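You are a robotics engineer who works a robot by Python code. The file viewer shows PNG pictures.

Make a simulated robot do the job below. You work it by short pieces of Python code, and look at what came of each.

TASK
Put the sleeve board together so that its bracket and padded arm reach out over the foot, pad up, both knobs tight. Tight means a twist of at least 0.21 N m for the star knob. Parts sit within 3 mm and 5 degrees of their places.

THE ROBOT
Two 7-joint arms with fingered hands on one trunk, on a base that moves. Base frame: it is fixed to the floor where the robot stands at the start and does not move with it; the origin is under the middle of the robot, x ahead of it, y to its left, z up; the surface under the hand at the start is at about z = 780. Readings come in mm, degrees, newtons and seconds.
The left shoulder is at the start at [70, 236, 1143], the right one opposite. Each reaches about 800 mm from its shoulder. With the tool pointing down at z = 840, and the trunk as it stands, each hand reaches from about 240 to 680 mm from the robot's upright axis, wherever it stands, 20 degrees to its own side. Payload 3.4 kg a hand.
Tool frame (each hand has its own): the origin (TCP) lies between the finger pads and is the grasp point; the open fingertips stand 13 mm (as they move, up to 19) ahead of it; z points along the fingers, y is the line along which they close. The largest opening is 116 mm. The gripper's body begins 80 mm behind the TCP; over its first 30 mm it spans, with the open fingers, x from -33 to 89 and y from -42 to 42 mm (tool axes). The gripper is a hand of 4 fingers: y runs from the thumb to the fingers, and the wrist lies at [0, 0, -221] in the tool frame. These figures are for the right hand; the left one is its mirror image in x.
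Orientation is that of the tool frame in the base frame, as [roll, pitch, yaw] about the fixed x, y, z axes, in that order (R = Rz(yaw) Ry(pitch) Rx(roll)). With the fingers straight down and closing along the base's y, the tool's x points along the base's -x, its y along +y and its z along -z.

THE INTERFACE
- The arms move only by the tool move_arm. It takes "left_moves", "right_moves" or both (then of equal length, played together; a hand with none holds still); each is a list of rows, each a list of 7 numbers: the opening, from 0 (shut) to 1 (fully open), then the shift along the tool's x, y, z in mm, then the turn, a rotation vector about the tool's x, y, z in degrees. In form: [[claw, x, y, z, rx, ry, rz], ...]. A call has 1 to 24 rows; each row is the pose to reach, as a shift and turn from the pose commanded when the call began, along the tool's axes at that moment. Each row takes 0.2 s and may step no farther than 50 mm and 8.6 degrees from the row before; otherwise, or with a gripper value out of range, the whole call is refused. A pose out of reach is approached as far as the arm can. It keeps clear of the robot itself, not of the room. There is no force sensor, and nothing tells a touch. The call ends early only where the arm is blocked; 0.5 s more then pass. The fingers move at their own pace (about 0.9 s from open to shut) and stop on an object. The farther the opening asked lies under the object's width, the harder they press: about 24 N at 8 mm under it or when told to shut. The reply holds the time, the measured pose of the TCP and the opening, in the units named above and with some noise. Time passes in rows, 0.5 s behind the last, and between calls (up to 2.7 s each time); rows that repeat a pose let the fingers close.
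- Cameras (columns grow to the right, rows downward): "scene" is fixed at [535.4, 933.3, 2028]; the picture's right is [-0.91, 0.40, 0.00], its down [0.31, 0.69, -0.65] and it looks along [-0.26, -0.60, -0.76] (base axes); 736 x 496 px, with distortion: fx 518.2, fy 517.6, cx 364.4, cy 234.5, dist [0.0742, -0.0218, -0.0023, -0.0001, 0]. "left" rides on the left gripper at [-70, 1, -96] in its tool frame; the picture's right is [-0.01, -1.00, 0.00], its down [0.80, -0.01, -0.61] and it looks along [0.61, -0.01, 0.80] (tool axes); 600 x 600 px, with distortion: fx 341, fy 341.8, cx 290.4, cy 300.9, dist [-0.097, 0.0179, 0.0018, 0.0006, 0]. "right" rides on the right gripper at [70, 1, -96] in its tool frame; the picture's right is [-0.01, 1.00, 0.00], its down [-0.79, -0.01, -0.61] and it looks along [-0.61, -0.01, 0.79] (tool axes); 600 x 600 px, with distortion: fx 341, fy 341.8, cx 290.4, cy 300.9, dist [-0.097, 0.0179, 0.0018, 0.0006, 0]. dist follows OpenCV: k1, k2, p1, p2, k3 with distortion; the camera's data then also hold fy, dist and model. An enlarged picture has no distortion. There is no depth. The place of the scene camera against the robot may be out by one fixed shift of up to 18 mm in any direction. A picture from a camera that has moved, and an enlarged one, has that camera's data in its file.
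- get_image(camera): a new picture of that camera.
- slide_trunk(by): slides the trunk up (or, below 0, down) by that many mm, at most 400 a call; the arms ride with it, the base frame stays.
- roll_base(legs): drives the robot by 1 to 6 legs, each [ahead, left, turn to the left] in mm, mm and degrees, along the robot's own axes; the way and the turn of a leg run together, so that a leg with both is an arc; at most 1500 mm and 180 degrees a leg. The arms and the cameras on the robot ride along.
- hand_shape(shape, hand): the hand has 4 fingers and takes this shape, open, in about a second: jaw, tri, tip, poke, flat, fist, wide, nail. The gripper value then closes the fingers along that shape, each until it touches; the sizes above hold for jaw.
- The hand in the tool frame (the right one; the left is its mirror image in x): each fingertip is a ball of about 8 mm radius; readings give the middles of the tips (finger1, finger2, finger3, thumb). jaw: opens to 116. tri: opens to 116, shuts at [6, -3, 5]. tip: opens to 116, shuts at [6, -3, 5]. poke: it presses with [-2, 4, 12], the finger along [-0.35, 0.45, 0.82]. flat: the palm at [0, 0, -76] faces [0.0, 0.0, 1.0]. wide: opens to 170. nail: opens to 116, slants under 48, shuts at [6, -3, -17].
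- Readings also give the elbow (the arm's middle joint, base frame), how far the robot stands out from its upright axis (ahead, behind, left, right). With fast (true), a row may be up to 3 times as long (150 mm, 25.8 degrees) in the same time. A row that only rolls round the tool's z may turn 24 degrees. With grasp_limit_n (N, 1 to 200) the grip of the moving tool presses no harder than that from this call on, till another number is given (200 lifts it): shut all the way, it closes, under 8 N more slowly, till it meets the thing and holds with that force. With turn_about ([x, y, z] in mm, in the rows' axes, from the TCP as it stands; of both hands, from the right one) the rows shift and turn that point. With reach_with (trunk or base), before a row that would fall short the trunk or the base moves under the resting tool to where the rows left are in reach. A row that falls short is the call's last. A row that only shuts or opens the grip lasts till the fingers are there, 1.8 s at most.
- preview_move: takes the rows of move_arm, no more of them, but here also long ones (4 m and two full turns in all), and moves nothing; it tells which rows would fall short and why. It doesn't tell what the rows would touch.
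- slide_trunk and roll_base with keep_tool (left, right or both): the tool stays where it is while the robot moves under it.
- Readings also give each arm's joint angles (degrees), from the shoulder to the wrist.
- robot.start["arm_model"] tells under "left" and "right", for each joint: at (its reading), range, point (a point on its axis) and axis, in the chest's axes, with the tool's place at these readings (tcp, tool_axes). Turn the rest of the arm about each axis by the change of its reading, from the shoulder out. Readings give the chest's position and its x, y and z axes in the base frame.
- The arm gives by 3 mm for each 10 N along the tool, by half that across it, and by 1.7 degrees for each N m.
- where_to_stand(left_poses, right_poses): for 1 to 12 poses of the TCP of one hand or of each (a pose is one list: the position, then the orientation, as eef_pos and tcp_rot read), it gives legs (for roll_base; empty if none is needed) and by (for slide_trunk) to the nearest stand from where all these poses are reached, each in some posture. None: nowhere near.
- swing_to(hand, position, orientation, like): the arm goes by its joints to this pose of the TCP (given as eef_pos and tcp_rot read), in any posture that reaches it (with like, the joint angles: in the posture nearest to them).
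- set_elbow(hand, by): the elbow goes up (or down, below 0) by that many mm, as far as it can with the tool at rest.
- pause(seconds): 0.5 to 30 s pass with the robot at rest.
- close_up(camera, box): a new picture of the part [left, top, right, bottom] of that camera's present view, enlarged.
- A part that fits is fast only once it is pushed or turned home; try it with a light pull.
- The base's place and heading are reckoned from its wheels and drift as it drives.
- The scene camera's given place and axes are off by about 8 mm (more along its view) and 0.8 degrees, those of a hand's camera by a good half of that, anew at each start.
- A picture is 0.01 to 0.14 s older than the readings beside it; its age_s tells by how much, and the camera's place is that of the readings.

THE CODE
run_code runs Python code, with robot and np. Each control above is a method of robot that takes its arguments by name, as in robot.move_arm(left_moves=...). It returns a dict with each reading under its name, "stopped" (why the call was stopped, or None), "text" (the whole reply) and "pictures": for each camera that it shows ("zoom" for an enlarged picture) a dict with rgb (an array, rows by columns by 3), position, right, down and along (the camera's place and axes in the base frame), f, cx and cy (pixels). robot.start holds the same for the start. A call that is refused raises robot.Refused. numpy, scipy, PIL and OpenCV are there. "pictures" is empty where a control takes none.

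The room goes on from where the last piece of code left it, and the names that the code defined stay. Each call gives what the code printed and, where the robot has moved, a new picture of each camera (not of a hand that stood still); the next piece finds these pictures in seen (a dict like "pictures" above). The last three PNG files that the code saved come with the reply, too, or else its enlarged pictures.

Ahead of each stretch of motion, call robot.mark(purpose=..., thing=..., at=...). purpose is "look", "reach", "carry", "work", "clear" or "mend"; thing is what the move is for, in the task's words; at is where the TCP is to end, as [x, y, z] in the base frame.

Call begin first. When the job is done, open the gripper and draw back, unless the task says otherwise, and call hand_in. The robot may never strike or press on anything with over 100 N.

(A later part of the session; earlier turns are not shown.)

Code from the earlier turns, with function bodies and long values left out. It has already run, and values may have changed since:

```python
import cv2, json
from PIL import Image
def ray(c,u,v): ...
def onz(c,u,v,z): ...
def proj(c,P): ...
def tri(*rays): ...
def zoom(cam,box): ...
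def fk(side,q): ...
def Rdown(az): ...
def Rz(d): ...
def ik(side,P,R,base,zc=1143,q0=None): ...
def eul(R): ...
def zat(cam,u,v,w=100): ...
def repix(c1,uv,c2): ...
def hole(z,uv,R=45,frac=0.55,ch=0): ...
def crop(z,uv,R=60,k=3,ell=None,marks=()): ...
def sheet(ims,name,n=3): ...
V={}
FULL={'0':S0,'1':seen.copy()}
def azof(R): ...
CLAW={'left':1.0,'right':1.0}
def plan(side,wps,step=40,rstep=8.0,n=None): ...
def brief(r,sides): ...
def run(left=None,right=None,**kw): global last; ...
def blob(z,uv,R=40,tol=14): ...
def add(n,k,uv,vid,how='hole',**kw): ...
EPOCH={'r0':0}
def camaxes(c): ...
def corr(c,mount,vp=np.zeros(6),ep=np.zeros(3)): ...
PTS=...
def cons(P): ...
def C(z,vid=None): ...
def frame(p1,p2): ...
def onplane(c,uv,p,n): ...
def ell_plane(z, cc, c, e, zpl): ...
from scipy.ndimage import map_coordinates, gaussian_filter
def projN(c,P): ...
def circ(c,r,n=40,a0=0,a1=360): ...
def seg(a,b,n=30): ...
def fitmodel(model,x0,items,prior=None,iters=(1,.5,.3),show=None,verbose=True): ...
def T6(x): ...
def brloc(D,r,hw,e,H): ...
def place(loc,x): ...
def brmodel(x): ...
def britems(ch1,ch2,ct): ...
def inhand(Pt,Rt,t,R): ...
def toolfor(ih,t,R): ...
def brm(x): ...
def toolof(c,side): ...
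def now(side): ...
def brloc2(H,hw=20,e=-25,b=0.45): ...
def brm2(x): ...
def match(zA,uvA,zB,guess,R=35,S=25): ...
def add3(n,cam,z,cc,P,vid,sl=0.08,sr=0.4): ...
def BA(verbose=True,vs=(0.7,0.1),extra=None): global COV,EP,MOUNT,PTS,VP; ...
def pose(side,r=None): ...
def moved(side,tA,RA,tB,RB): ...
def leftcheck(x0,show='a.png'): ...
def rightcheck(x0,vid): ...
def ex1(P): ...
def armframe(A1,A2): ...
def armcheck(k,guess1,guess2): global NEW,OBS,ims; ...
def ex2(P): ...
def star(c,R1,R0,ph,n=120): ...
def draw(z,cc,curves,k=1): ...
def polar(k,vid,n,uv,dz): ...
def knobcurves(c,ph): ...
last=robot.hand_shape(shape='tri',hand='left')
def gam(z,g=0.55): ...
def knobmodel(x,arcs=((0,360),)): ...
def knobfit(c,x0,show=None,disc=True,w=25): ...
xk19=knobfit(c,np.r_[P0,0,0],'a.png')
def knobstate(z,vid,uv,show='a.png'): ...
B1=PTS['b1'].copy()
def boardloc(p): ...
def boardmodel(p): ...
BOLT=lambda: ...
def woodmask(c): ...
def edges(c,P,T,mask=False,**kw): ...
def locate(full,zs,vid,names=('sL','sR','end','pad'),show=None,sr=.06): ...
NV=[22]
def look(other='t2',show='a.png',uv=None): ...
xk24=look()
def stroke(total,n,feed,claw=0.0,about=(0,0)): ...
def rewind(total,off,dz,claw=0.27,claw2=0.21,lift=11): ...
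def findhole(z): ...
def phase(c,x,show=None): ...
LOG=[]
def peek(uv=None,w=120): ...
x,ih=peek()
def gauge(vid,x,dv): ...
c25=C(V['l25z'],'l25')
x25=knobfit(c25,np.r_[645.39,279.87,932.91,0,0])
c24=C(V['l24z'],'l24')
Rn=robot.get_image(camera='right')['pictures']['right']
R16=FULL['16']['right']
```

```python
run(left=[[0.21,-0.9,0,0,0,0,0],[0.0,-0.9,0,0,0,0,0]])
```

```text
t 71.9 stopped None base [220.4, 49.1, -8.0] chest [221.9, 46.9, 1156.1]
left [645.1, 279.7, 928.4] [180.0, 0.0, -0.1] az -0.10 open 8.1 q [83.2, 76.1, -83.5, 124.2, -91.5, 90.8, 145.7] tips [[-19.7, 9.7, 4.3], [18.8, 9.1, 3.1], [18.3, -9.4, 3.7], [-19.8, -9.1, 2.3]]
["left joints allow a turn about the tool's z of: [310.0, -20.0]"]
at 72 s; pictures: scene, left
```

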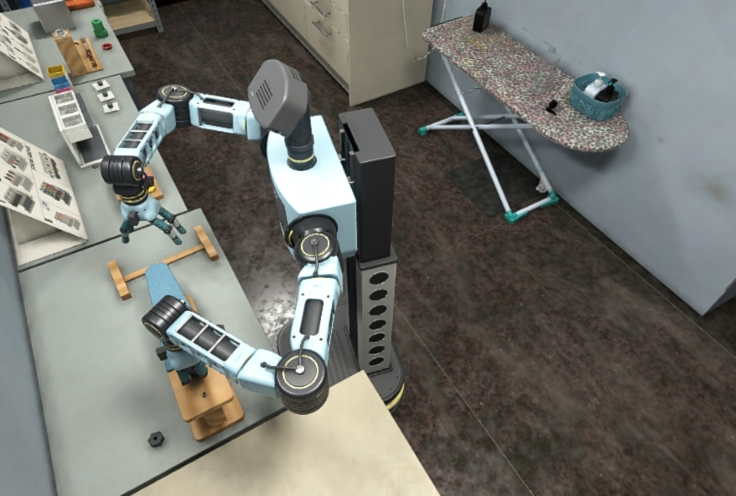

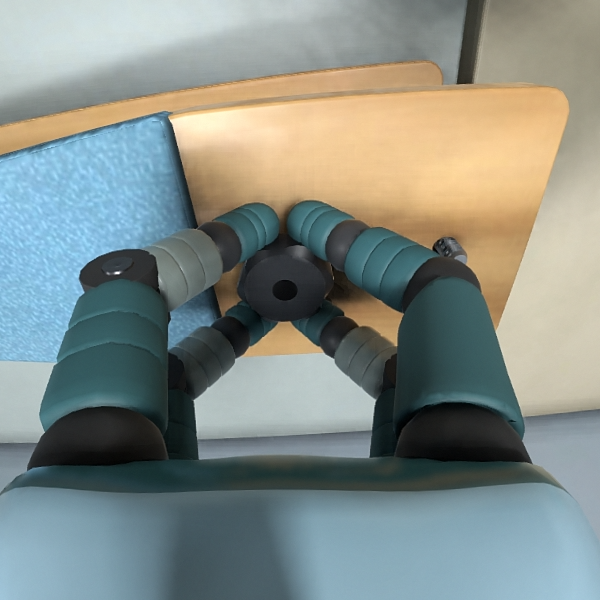

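```python
x,ih=peek()
```

```text
[('hole', 48, -1.1, 0.7), ('disc', 89, 0.2, 0.9)]
[645.49 279.6  932.56  -0.15   0.07] in hand [-1.03  0.05 -4.63] tool [646.51 279.65 927.94] [179.94   0.05  -0.04] 
top - tip [-1.34 -0.52  9.74] bottom - tip [-1.36 -0.57 -9.26]
lobes at 38.5, against the hand 38.5 | board px [array([-1.4, -1.4]), array([ 1.4, -0.7])]
at 72 s; pictures: a.png
```

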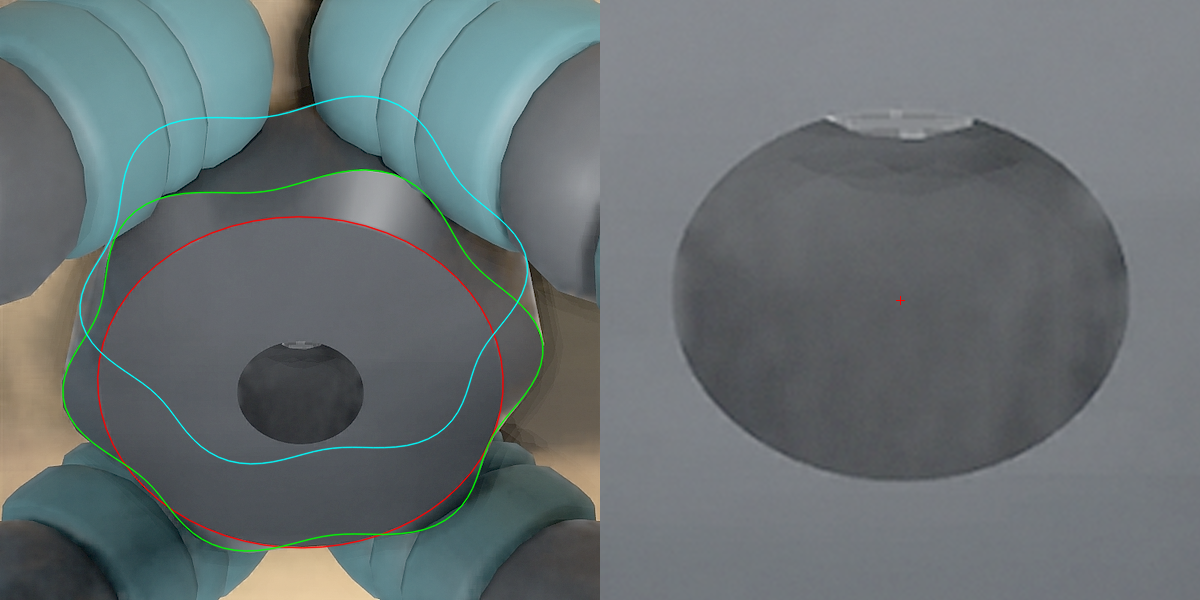

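```python
run(left=stroke(268,13,0.93),turn_about=[-.4,0,0])
x,ih=peek()
```

```text
t 75.2 stopped None base [220.4, 49.1, -8.0] chest [222.2, 47.5, 1161.1]
left [644.3, 280.1, 927.7] [-179.8, -0.1, 91.7] az 91.70 open 7.2 q [78.6, 76.0, -79.8, 124.3, -93.0, 91.0, -122.4] tips [[-18.8, 8.0, 3.4], [19.1, 7.3, 3.7], [18.3, -9.4, 3.7], [-21.0, -2.8, 0.4]]
["left joints allow a turn about the tool's z of: [50.0, -290.0]"]
[('hole', 48, -1.3, 0.5), ('disc', 88, 0.2, 1.0)]
[644.2  278.87 932.39   0.16   0.07] in hand [-1.04 -1.02 -5.03] tool [645.18 279.95 927.36] [-179.83   -0.12   91.74] 
top - tip [-2.62 -1.26  9.56] bottom - tip [-2.65 -1.2  -9.44]
lobes at 11.0, against the hand 39.3 | board px [array([ 3.8, -3.6]), array([ 4.8, -2.6])]
at 75 s; pictures: scene, left, a.png
```

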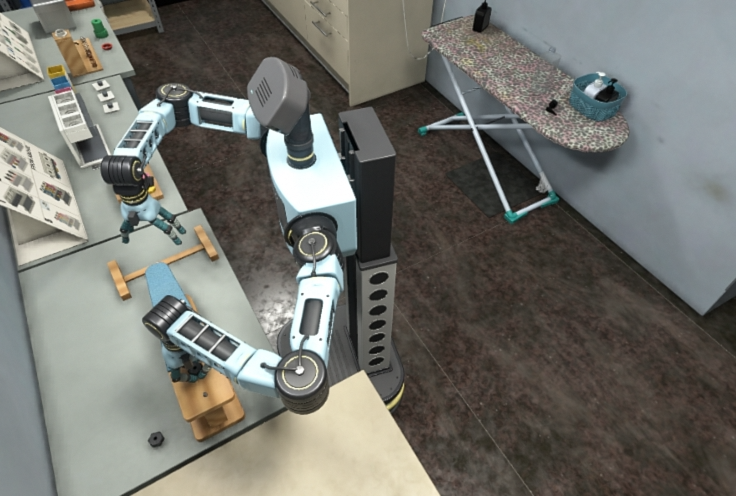

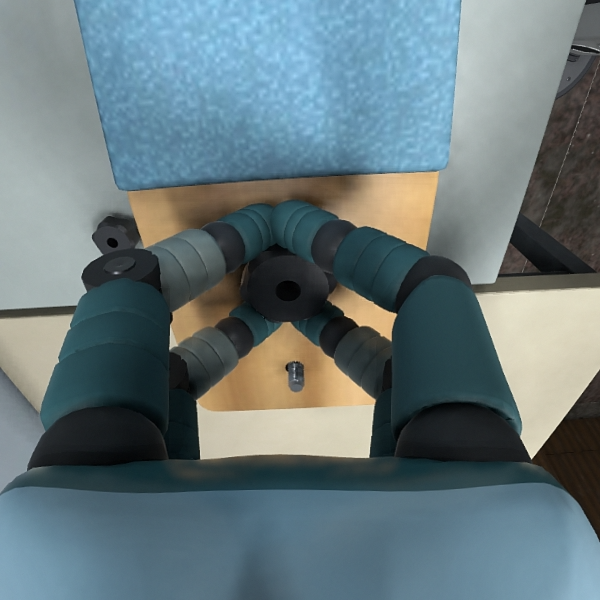

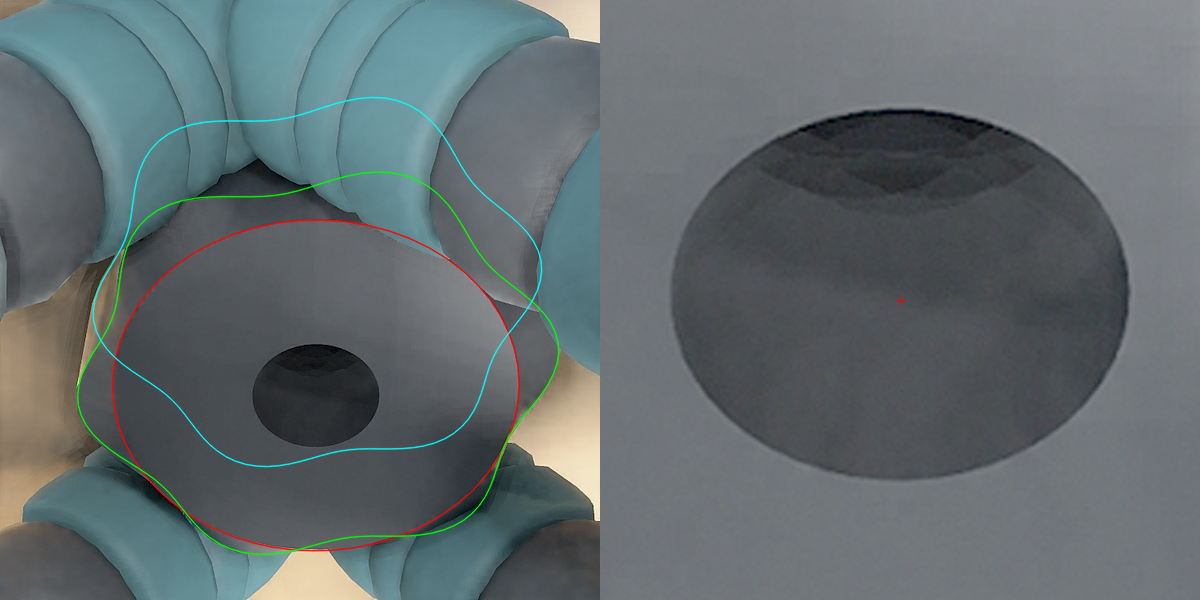

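```python
run(left=rewind(272,(-0.4,-0.6),-0.8))
x,ih=peek()
```

```text
t 80.3 stopped None base [220.4, 49.1, -8.0] chest [221.8, 47.3, 1164.2]
left [644.1, 280.4, 930.9] [-180.0, 0.1, 4.0] az 4.00 open 23.4 q [70.0, 75.4, -70.6, 124.1, -94.1, 92.8, 149.5] tips [[-18.6, 20.2, 5.0], [19.2, 20.8, 4.3], [18.6, -20.5, 4.7], [-18.7, -19.6, 4.8]]
["left joints allow a turn about the tool's z of: [320.0, -20.0]"]
[('hole', 48, -1.0, 0.8), ('disc', 90, 0.2, 0.8)]
[644.35 280.37 932.77  -0.02   0.36] in hand [-0.51  0.07 -2.25] tool [644.85 280.48 930.52] [-179.99    0.15    3.9 ] 
top - tip [-2.48  0.24  9.95] bottom - tip [-2.6   0.23 -9.05]
lobes at 7.0, against the hand 3.1 | board px [array([ 8.6, -4.6]), array([ 5.8, -3.3])]
at 80 s; pictures: scene, left, a.png
```

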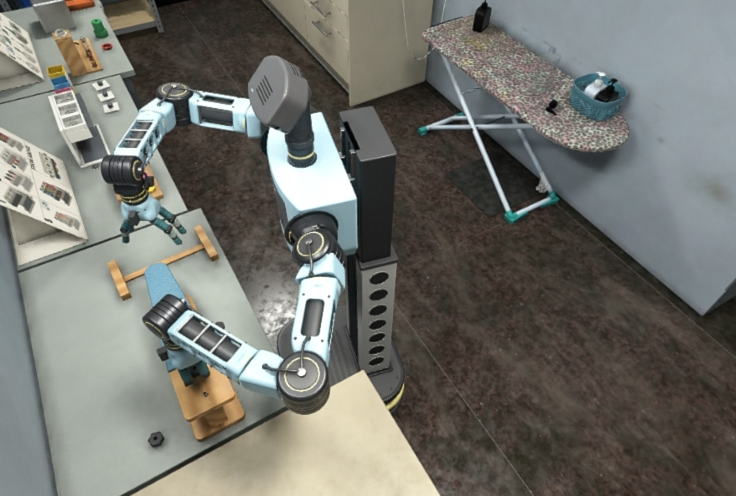

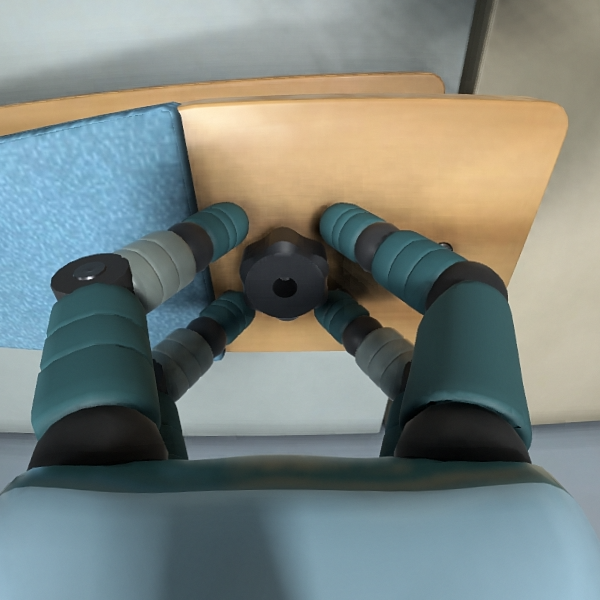

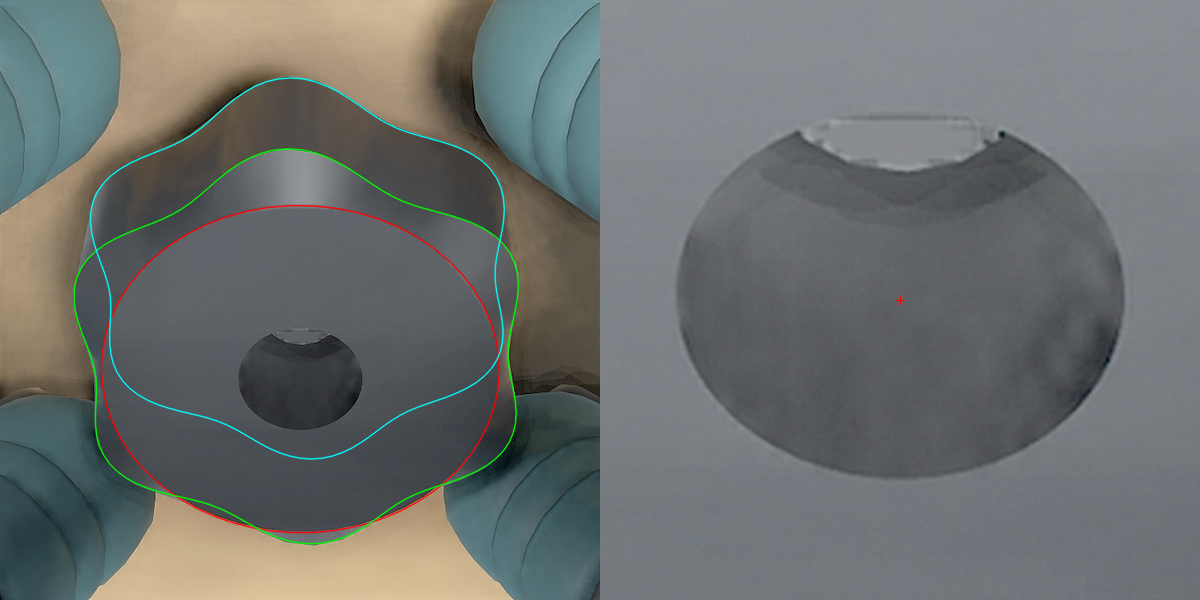

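```python
print('depth',gauge('l29',x,-43))
Rn=robot.get_image(camera='right')['pictures']['right']
for p in ((250,235),(335,187),(388,462),(160,205)): print(p,match(R16,p,Rn,p,R=14,S=10))
V['r29']=zat('right',425,460); V['r29tip']=zat('right',305,225,160); V['l29p']=zat('left',205,260,130); V['l29c']=zat('left',170,120,100)
sheet([gam(V['r29'],.7),gam(V['l29p'],.7),V['r29tip']['rgb'],V['l29c']['rgb']],'a.png',2); Image.fromarray(gam(V['sl29'],.7)).save('b.png')
```

```text
depth 8.975251746438744
(250, 235) (array([250.2, 233.6]), 0.997307538986206)
(335, 187) (array([335.4, 186.8]), 0.9985196590423584)
(388, 462) (array([389.8, 461.4]), 0.9599876403808594)
(160, 205) (array([160.1, 204.8]), 0.9985508322715759)
at 80 s; pictures: a.png, b.png
```

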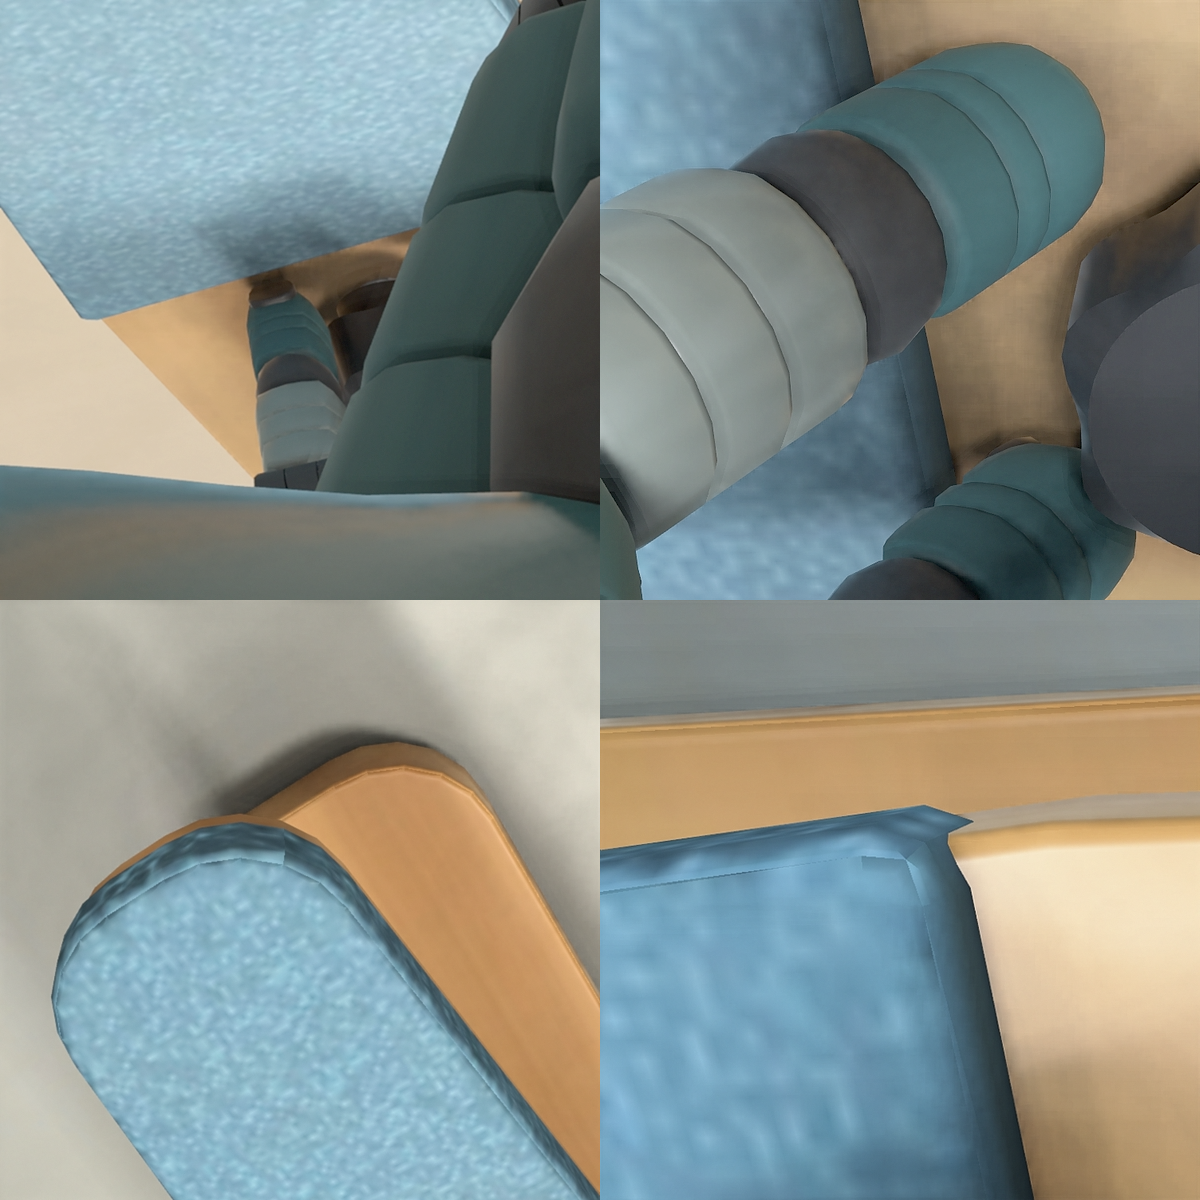

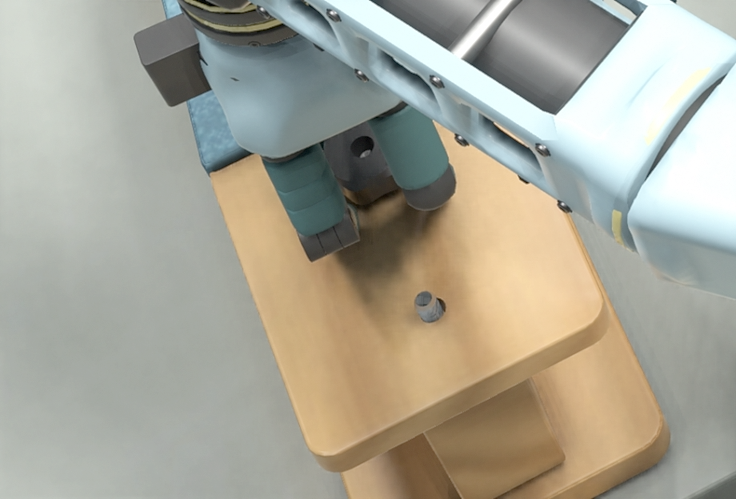

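```python
c9=C(V['r9w'],'r9'); EPOCH['r10']=1; c10=C(V['r10a'],'r10'); oa,Fa=frame(PTS['a1'],PTS['a2'])
# anchor r10 on hole a2
o_,d_=ray(c10,300.3,293.5); q=PTS['a2']-o_; c10['position']=c10['position']+(q-d_*(q@d_))
P,e=tri(ray(c9,300,211.5),ray(c10,300,149)); print('pad end edge',Fa.T@(P-oa),e)
c9f=C(FULL['9']['right']|{'cam':'right'},'r9'); c10f=C(FULL['10']['right']|{'cam':'right'},'r10'); c10f['position']=c10['position']
for z in (4,6,8,10,12):
    a=[Fa.T@(onz(c9f,*uv,oa[2]+z)-oa) for uv in ((189,160),(412,160))]; b=[Fa.T@(onz(c10f,*uv,oa[2]+z)-oa) for uv in ((129,160),(496,160))]
    print(z,round(a[0][1]-a[1][1]+0.18*(a[0][0]-200),1),round(b[0][1]-b[1][1]+0.18*(b[0][0]-200),1))
Pt,Rt=pose('left'); cr=C(V['r29'],'r16'); im=gam(V['r29'],.7).copy()
for t in last['left_fingertips']:
    Q=Pt+Rt@np.array(t); uv=proj(cr,Q); cv2.circle(im,tuple(int(round(x)) for x in uv),int(cr['f']*8/((Q-cr['position'])@cr['along'])),(255,0,0),1)
    cv2.drawMarker(im,tuple(int(round(x)) for x in proj(cr,[Q[0],Q[1],909.3])),(0,255,0),0,8,1)
for dz,r_,col in ((0,14,(255,255,0)),(19,9,(0,255,255))):
    cv2.polylines(im,[np.round(projN(cr,circ(np.r_[x[:2],B1[2]+9-dz],r_)[0])).astype(np.int32)],True,col,1)
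Image.fromarray(cv2.resize(im[200:480,180:460],None,fx=3,fy=3,interpolation=cv2.INTER_CUBIC)).save('a.png')
```

```text
pad end edge [93.   0.6  3.9] [0.0, 0.0]
4 94.1 95.6
6 92.9 93.6
8 91.7 91.5
10 90.5 89.5
12 89.4 87.4
at 80 s; pictures: a.png
```

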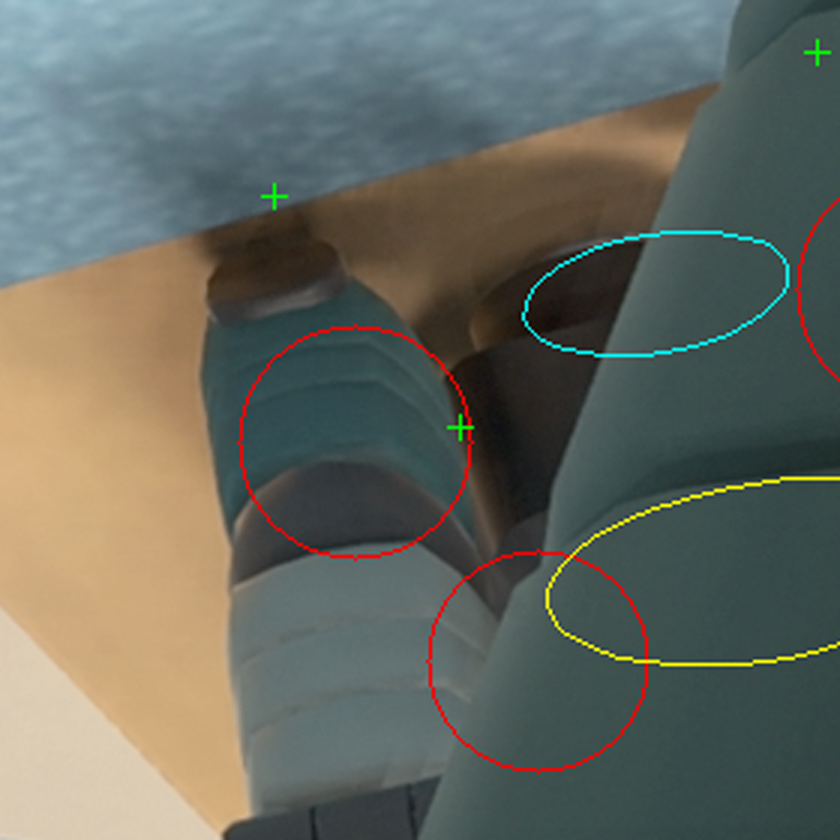

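```python
def turn(total,off=(0,0),dz=0,press=1.2,n=13,pitch=1.25,about=(0,0)):
    rows=[]
    if abs(dz)+abs(off[0])+abs(off[1])>0.3: rows.append([CLAW['left'],off[0],off[1],dz,0,0,0])
    else: off=(0,0); dz=0
    rows+=[[0.0,off[0],off[1],dz,0,0,0],[0.0,off[0],off[1],dz+press,0,0,6]]
    a=np.array([about[0],about[1],0.])
    for i in range(1,n+1):
        th=6+(total-6)*i/n; s=a-Rz(th)@a
        rows.append([0.0,off[0]+float(s[0]),off[1]+float(s[1]),dz+press+pitch*th/360,0,0,th])
    return rows
def rewind(total,off,dz,press=1.2,claw=0.27,claw2=0.21,lift=12):
    rows=[[0.06,0,0,-press,0,0,0],[0.13,0,0,-press,0,0,0],[0.22,off[0]*.5,off[1]*.5,-lift*.55,0,0,0],[claw,off[0],off[1],-lift,0,0,-8]]
    n=int(np.ceil((total-16)/23.8))
    for i in range(1,n+1):
        rows.append([claw,off[0],off[1],-lift,0,0,-8-(total-16)*i/n])
    rows+=[[claw2,off[0],off[1],dz*.3-lift*.7,0,0,-total],[claw2,off[0],off[1],dz,0,0,-total]]
    return rows
def armwatch():
    Rn=robot.get_image(camera='right')['pictures']['right']
    print('arm tip, foot end, pad corner, rest px',[match(R16,p,Rn,p,R=14,S=14)[0]-p for p in ((250,235),(335,187),(388,462),(160,205))])
run(left=turn(272,off=(-0.3,0),dz=-0.8))
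x,ih=peek(); armwatch()
```

```text
t 84.8 stopped None base [220.4, 49.0, -8.0] chest [221.7, 47.4, 1163.4]
left [644.2, 280.7, 927.1] [179.9, -0.3, 91.9] az 91.90 open 6.8 q [65.1, 74.9, -65.8, 124.3, -95.6, 93.7, -122.4] tips [[-19.4, 8.4, 3.2], [18.5, 8.0, 2.6], [18.5, -9.1, 3.7], [-20.3, -0.9, -0.4]]
["left joints allow a turn about the tool's z of: [50.0, -290.0]"]
[('hole', 48, -1.4, 0.3), ('disc', 83, 0.3, 1.1)]
[644.35 280.84 931.15  -0.01   0.2 ] in hand [-0.9  -1.   -3.99] tool [645.31 281.79 927.16] [-179.96   -0.21   91.96] 
top - tip [-2.48  0.72  8.32] bottom - tip [ -2.54   0.71 -10.68]
lobes at 42.0, against the hand 10.0 | board px [array([ 8.6, -4.7]), array([ 5.7, -3.3])]
arm tip, foot end, pad corner, rest px [array([ 1.3, -1.8]), array([ 0.6, -0.4]), array([ 2.4, -0.4]), array([ 0.3, -0.2])]
at 85 s; pictures: scene, left, a.png
```

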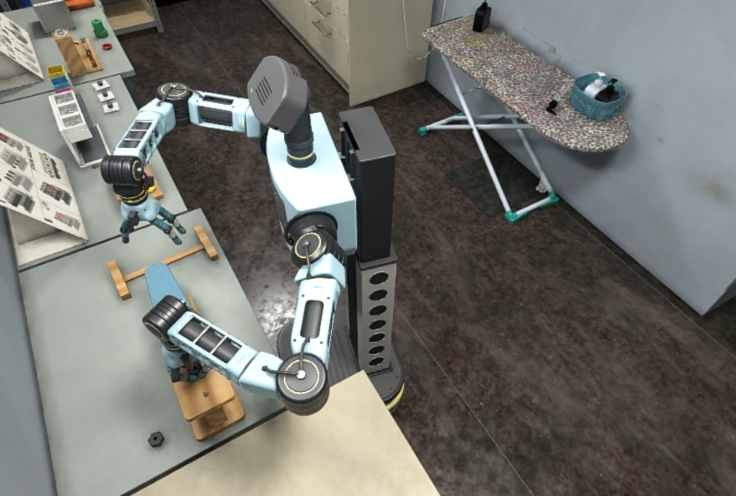

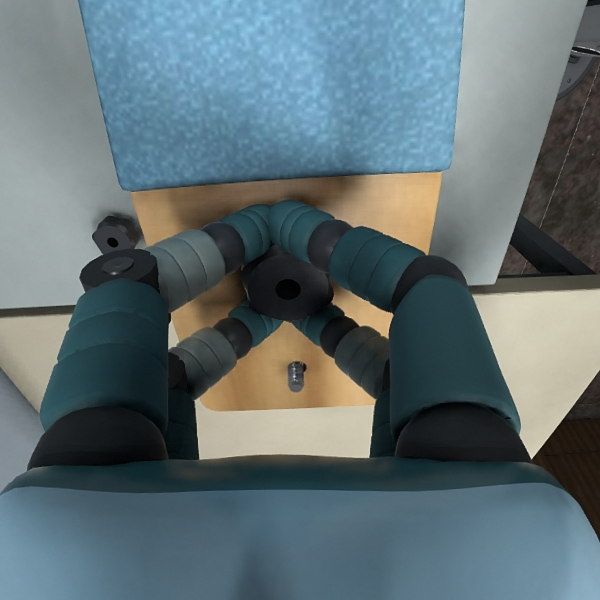

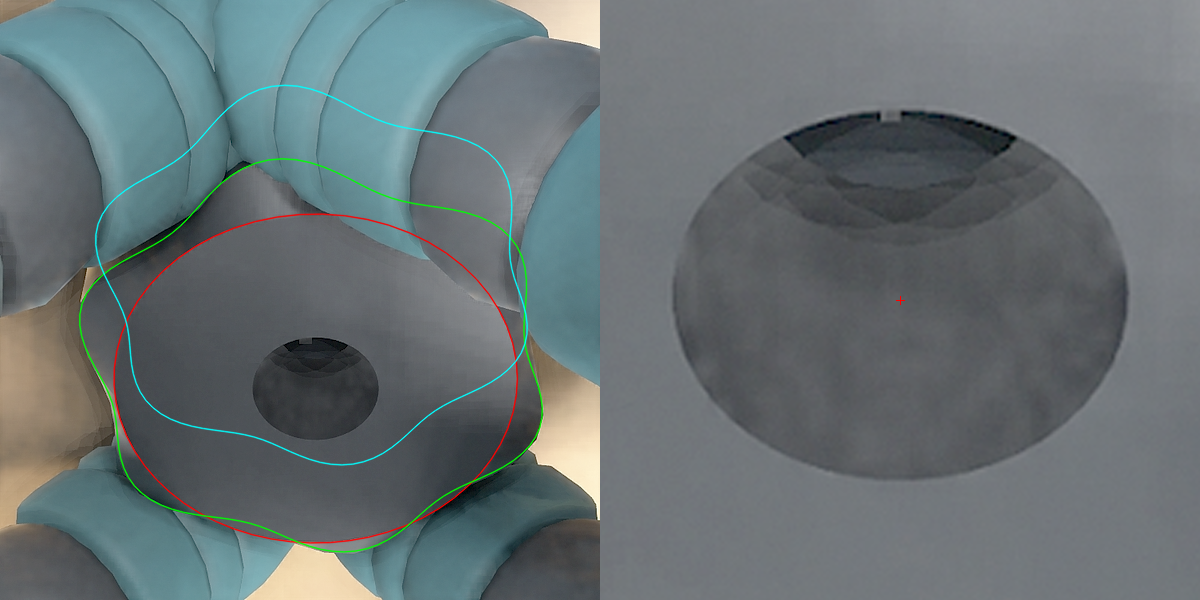

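```python
print('depth',gauge(LOG[-1][0],x,-37.3))
run(left=rewind(272,(0,0),-2.8,press=2.0))
x,ih=peek(); armwatch()
```

```text
depth 8.101657654916494
t 89.1 stopped None base [220.4, 49.1, -8.0] chest [220.9, 45.9, 1165.3]
left [642.4, 278.3, 931.8] [-179.9, 0.3, 4.0] az 4.00 open 23.9 q [62.6, 74.4, -62.6, 124.5, -95.4, 94.9, 149.9] tips [[-18.6, 19.9, 3.4], [19.1, 20.5, 3.6], [18.9, -20.6, 4.7], [-18.8, -20.0, 4.9]]
["left joints allow a turn about the tool's z of: [320.0, -20.0]"]
[('hole', 46, -1.2, 0.3), ('disc', 88, 0.2, 0.7)]
[642.73 278.88 929.96   0.02   0.37] in hand [ 0.93 -1.05 -0.21] tool [641.87 277.77 929.74] [-179.83    0.29    4.02] 
top - tip [-4.1  -1.25  7.13] bottom - tip [ -4.22  -1.24 -11.87]
lobes at 45.0, against the hand 41.0 | board px [array([ 8.6, -4.7]), array([ 5.7, -3.3])]
arm tip, foot end, pad corner, rest px [array([ 0.7, -1.6]), array([ 0.3, -0.2]), array([ 2.2, -0.4]), array([ 0.1, -0.1])]
at 89 s; pictures: scene, left, a.png
```

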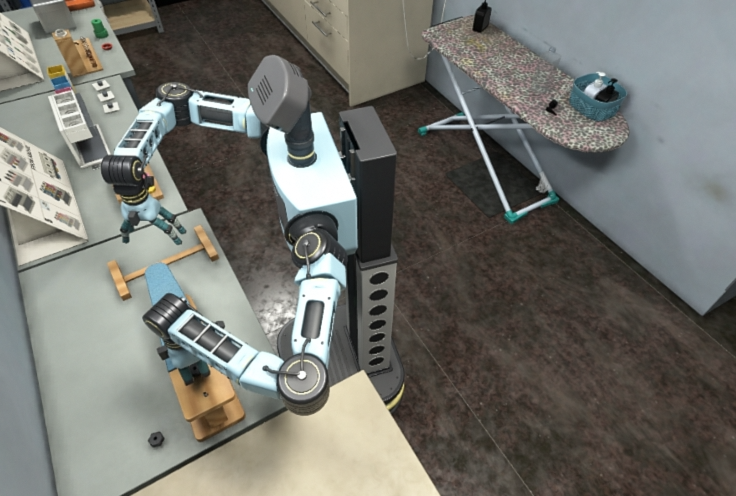

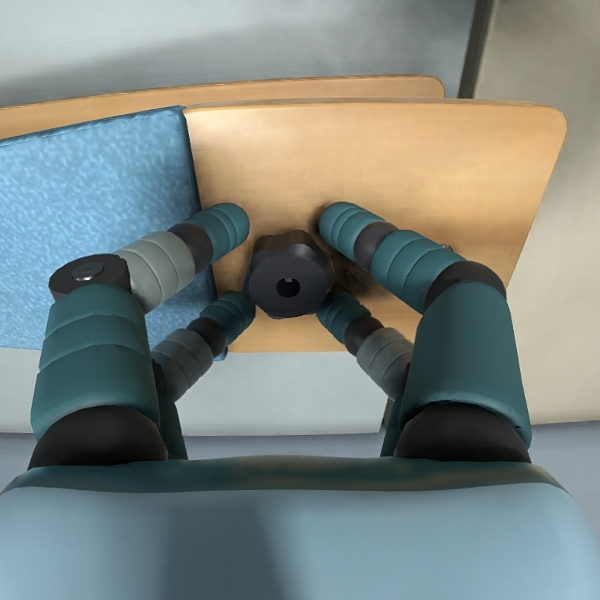

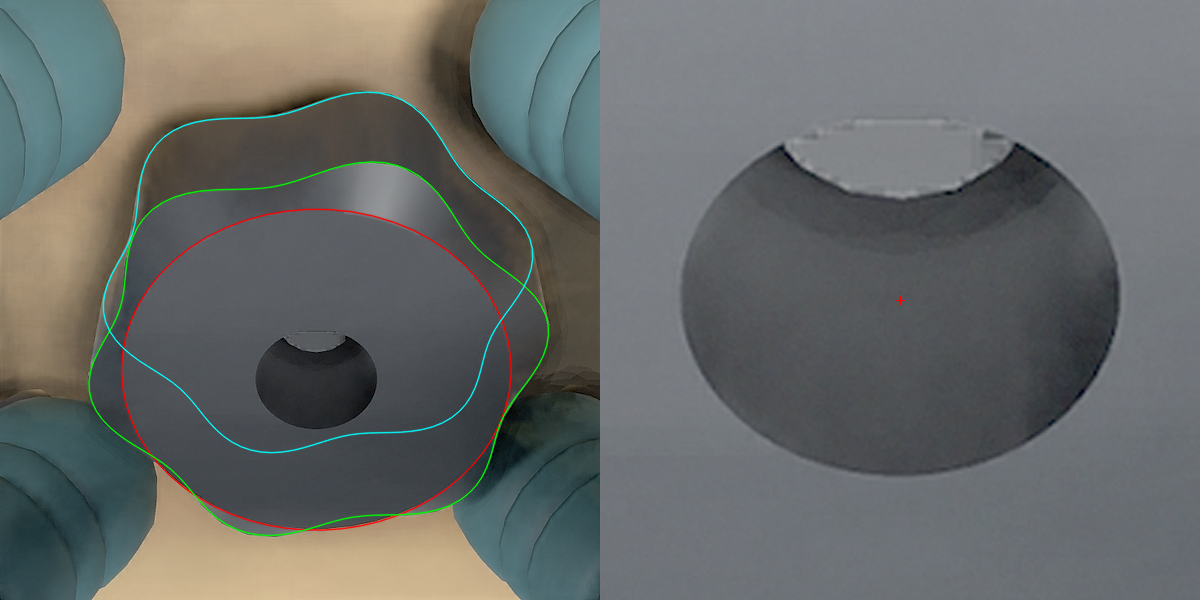

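```python
print('depth',gauge(LOG[-1][0],x,-33.8))
run(left=turn(272,off=(0.9,-0.8),dz=0,press=1.0))
x,ih=peek(); armwatch()
```

```text
depth 8.052752925687969
t 93.3 stopped None base [220.4, 49.0, -8.0] chest [221.9, 46.1, 1167.0]
left [646.5, 278.9, 928.5] [179.9, 0.0, 91.5] az 91.50 open 7.8 q [62.6, 74.8, -63.5, 124.2, -96.1, 93.6, -123.1] tips [[-18.7, 5.3, 3.6], [18.3, 8.6, 2.1], [19.3, -12.5, 3.4], [-21.4, -4.9, 1.1]]
["left joints allow a turn about the tool's z of: [50.0, -290.0]"]
[('hole', 48, -1.3, 0.2), ('disc', 87, 0.2, 0.8)]
[644.7  280.01 930.37  -0.03   0.06] in hand [-0.33 -1.68 -2.22] tool [646.38 280.38 928.16] [179.85   0.11  91.53] 
top - tip [-2.13 -0.11  7.55] bottom - tip [ -2.15  -0.12 -11.45]
lobes at 15.5, against the hand 44.0 | board px [array([ 8.6, -4.8]), array([ 5.8, -3.3])]
arm tip, foot end, pad corner, rest px [array([ 1.6, -1.4]), array([1.2, 0.2]), array([ 2.4, -0.3]), array([0.4, 0.2])]
at 93 s; pictures: scene, left, a.png
```

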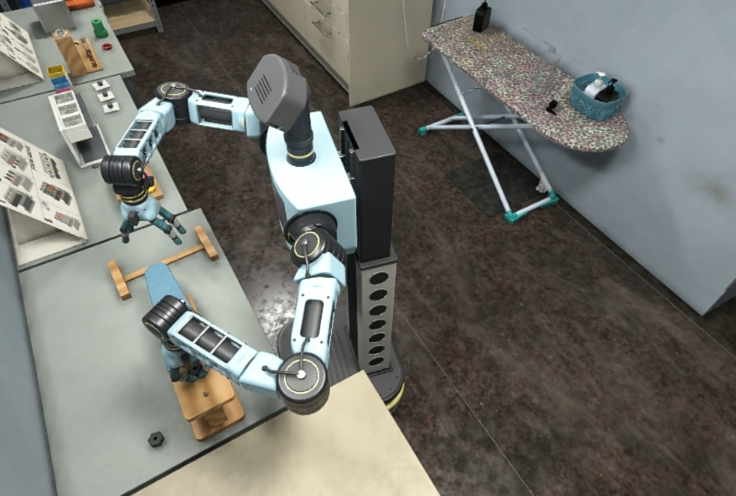

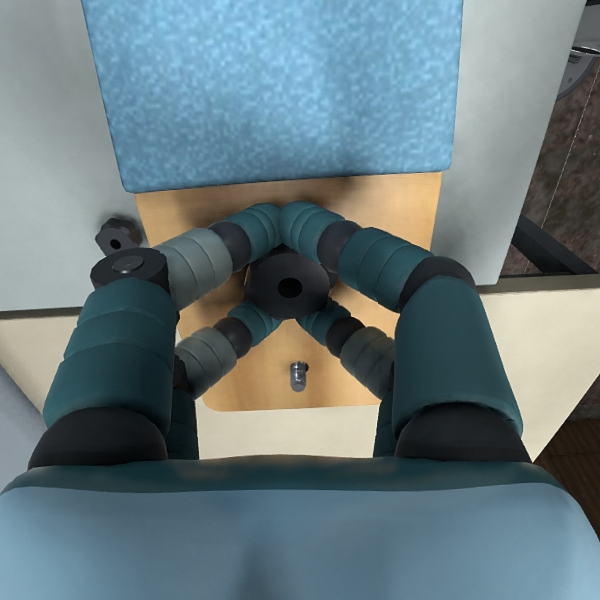

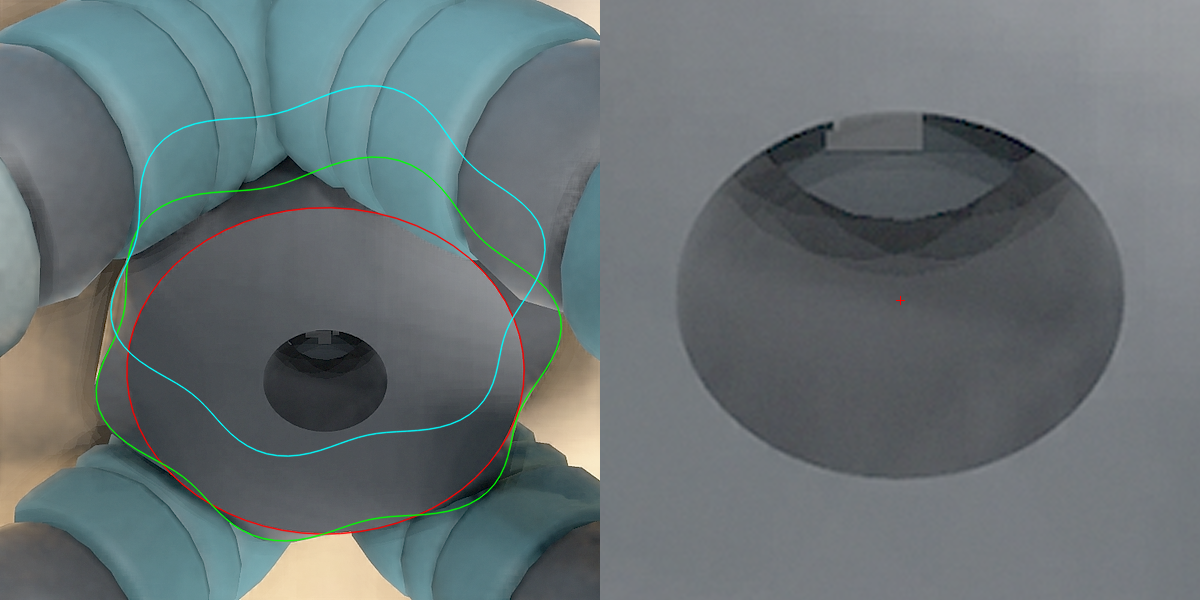

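```python
print('depth',gauge(LOG[-1][0],x,-26.7))
run(left=rewind(272,(0,-0.5),-2.2,press=1.8))
x,ih=peek(); armwatch()
```

```text
depth 7.13225370181317
t 97.6 stopped None base [220.4, 49.1, -8.0] chest [221.0, 47.6, 1162.5]
left [642.4, 280.3, 930.5] [-179.9, 0.2, 4.0] az 4.00 open 23.3 q [64.2, 74.8, -63.8, 124.3, -94.8, 94.7, 149.6] tips [[-18.8, 20.0, 5.3], [18.0, 19.8, 5.2], [19.0, -20.2, 5.6], [-18.3, -20.4, 4.6]]
["left joints allow a turn about the tool's z of: [320.0, -20.0]"]
[('hole', 48, -1.2, 0.4), ('disc', 88, 0.2, 0.9)]
[645.34 279.83 931.59   0.01   0.17] in hand [-0.02  0.45  0.75] tool [645.32 280.28 932.34] [-179.97    0.21    4.05] 
top - tip [-1.49 -0.29  8.77] bottom - tip [ -1.55  -0.29 -10.23]
lobes at 16.5, against the hand 12.5 | board px [array([ 8.6, -4.7]), array([ 5.7, -3.2])]
arm tip, foot end, pad corner, rest px [array([ 0.7, -1.6]), array([ 0.4, -0.2]), array([ 2.2, -0.4]), array([ 0.1, -0.2])]
at 98 s; pictures: scene, left, a.png
```

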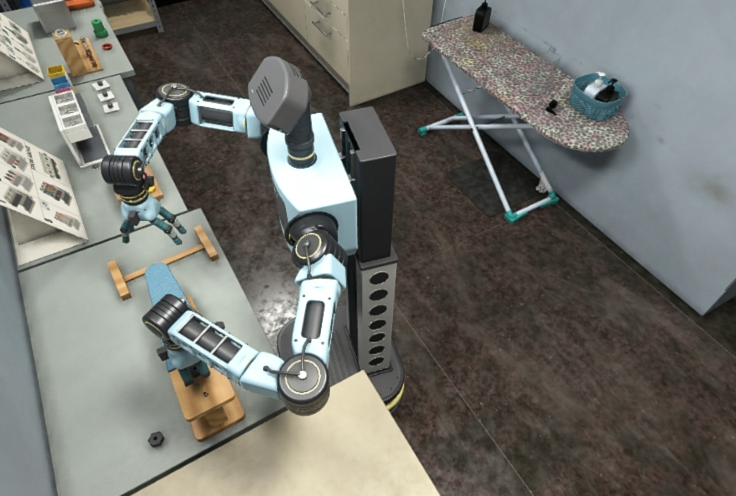

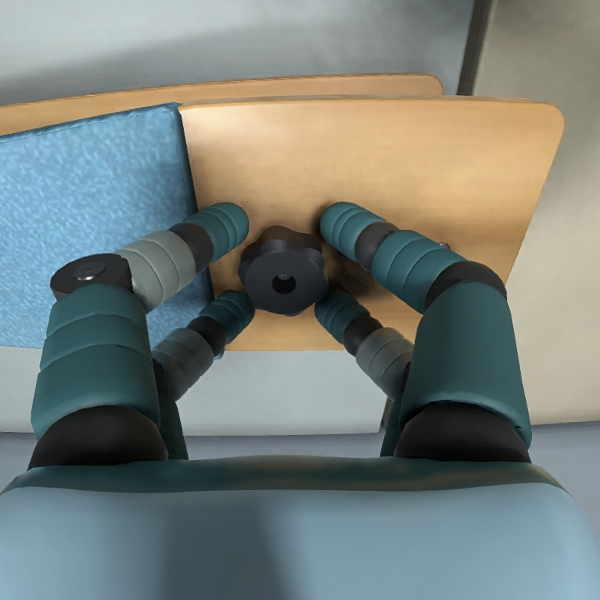

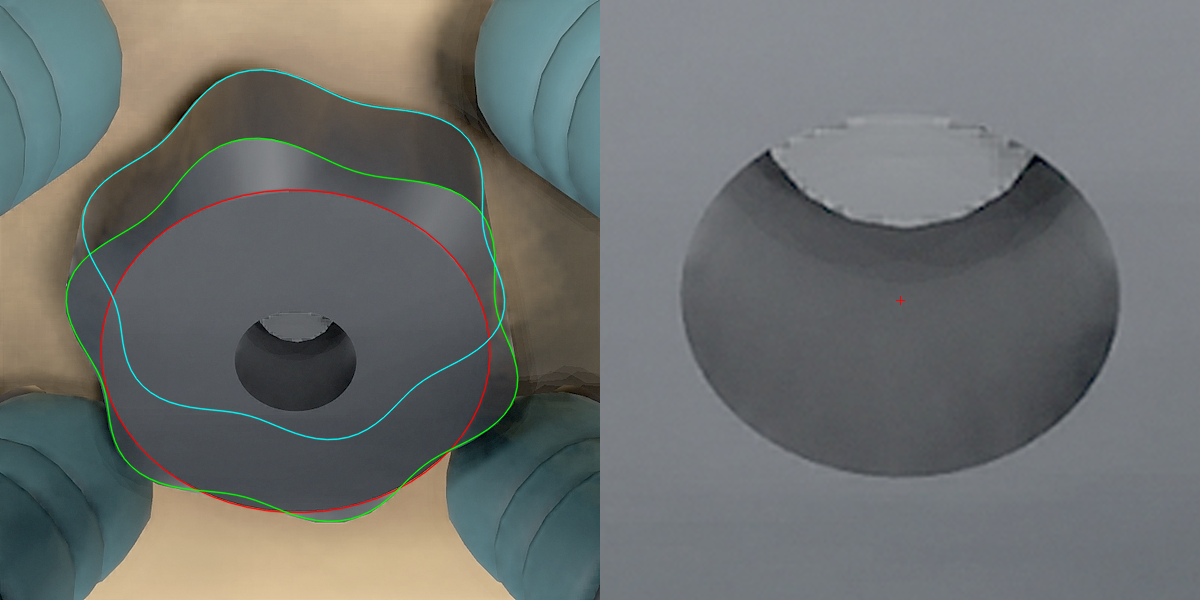

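```python
print('depth',gauge(LOG[-1][0],x,-24))
robot.mark(purpose="reach", thing="padded arm", at=[669,15,909])
rows=plan('right',[((665,0,975),Rdown(-90),0.78,28),((668.5,15,948),Rdown(-84.8),0.74,16)])
print(robot.preview_move(right_moves=rows)['text']); run(right=rows)
```

```text
depth 7.065538555638113
every row is in reach
right fingertips at the last pose, as now bent (base frame): [[604.0, -11.0, 942.0], [601.0, 26.0, 943.0], [732.0, 38.0, 943.0], [736.0, 2.0, 944.0]]
t 99.4 stopped None base [220.4, 49.1, -8.0] chest [221.1, 48.1, 1162.5]
right [668.0, 13.6, 948.2] [-179.8, 0.0, -84.9] az -84.90 open 81.4 q [90.6, 11.0, -89.4, 86.7, -89.7, 90.6, 62.7] tips [[19.3, 47.3, 5.4], [-19.1, 46.9, 5.3], [-18.7, -46.5, 4.9], [19.4, -48.0, 4.2]]
["right joints allow a turn about the tool's z of: [110.0, -230.0]"]
at 99 s; pictures: scene, right
```

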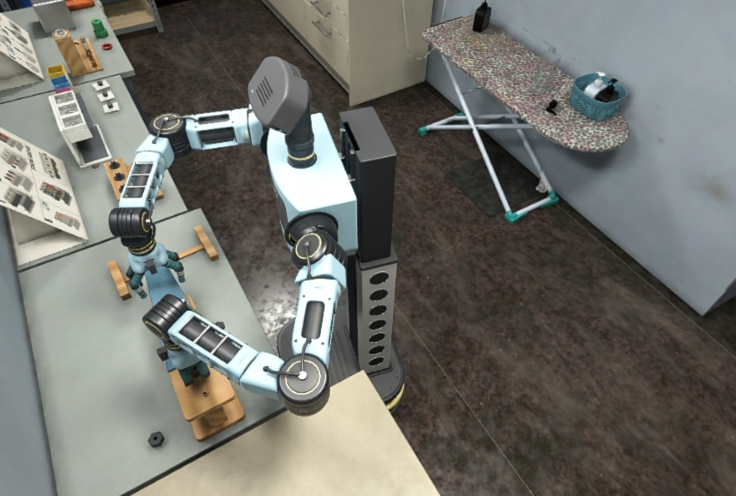

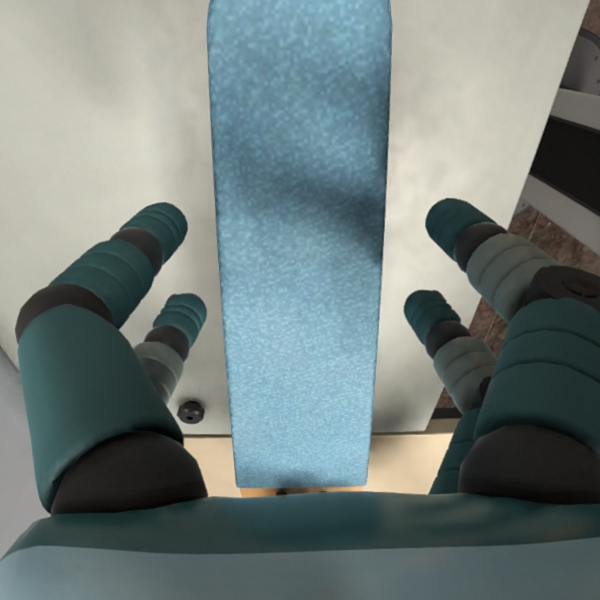

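```python
c=C(seen['right']|{'cam':'right'}); Pt,Rt=pose('right')
g=seen['right']['rgb'].astype(float); bl=g[...,2]-g[...,0]
for v in (120,200,260,320,400,470):
    row=bl[v]; idx=np.where(row[195:400]>22)[0]+195
    a,b=[Rt.T@(onz(c,u,v,915.5)-Pt) for u in (idx.min()-.5,idx.max()+.5)]
    print(v,idx.min(),idx.max(),'x %.1f centre %.2f width %.1f'%(a[0],(a[1]+b[1])/2,b[1]-a[1]), onz(c,(idx.min()+idx.max())/2,v,915.5))
print('finger mid',[Rt.T@(onplane(c,uv,Pt+Rt@[0,0,8],Rt[:,2])-Pt) for uv in ((187,225),(426,222),(207,310),(404,307))])
```

```text
120 211 387 x 46.9 centre -2.41 width 59.2 [674.7 -31.4 915.5]
200 216 383 x 18.8 centre -2.27 width 63.7 [672.   -3.4 915.5]
260 219 380 x -7.6 centre -2.26 width 68.7 [669.6  22.8 915.5]
320 195 378 x -40.9 centre -8.60 width 89.2 [672.8  56.6 915.5]
400 229 373 x -104.9 centre -1.24 width 87.6 [659.8 119.6 915.5]
470 236 366 x -196.1 centre -0.80 width 102.5 [651.2 210.2 915.5]
finger mid [array([ 19.8, -39.2,   8. ]), array([19.5, 37.9,  8. ]), array([-15.6, -38.4,   8. ]), array([-15.8,  37.1,   8. ])]
at 99 s; pictures: none, as the robot has not moved
```

```python
run(right=[[0.74,0,-2.0,10,0,0,0],[0.74,0,-2.0,24,0,0,0],[0.74,0,-2.0,33,0,0,0],[0.74,0,-2.0,37,0,0,0]])
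RH=robot.get_image(camera='right')['pictures']['right']
SH=zat('scene',190,300,160); Image.fromarray(SH['rgb']).save('b.png')
x,ih=peek()
```

```text
t 100.6 stopped None base [220.4, 49.1, -8.0] chest [221.2, 48.1, 1162.5]
right [671.3, 13.3, 910.5] [-179.8, 0.0, -84.9] az -84.90 open 84.9 q [87.3, 10.5, -92.1, 85.5, -92.6, 87.0, 62.1] tips [[19.5, 50.9, 5.0], [-18.7, 50.7, 5.4], [-19.5, -51.5, 4.3], [19.4, -51.2, 3.8]]
["right joints allow a turn about the tool's z of: [110.0, -230.0]"]
[('hole', 48, -1.2, 0.8), ('disc', 89, 0.2, 0.8)]
[644.82 280.79 930.17   0.02   0.27] in hand [-0.09  0.53  0.71] tool [644.88 281.32 930.88] [-179.92    0.18    3.93] 
top - tip [-2.01  0.66  7.35] bottom - tip [ -2.1    0.67 -11.65]
lobes at 16.5, against the hand 12.6 | board px [array([ 8.6, -4.7]), array([ 5.7, -3.2])]
at 101 s; pictures: scene, right, b.png, a.png
```

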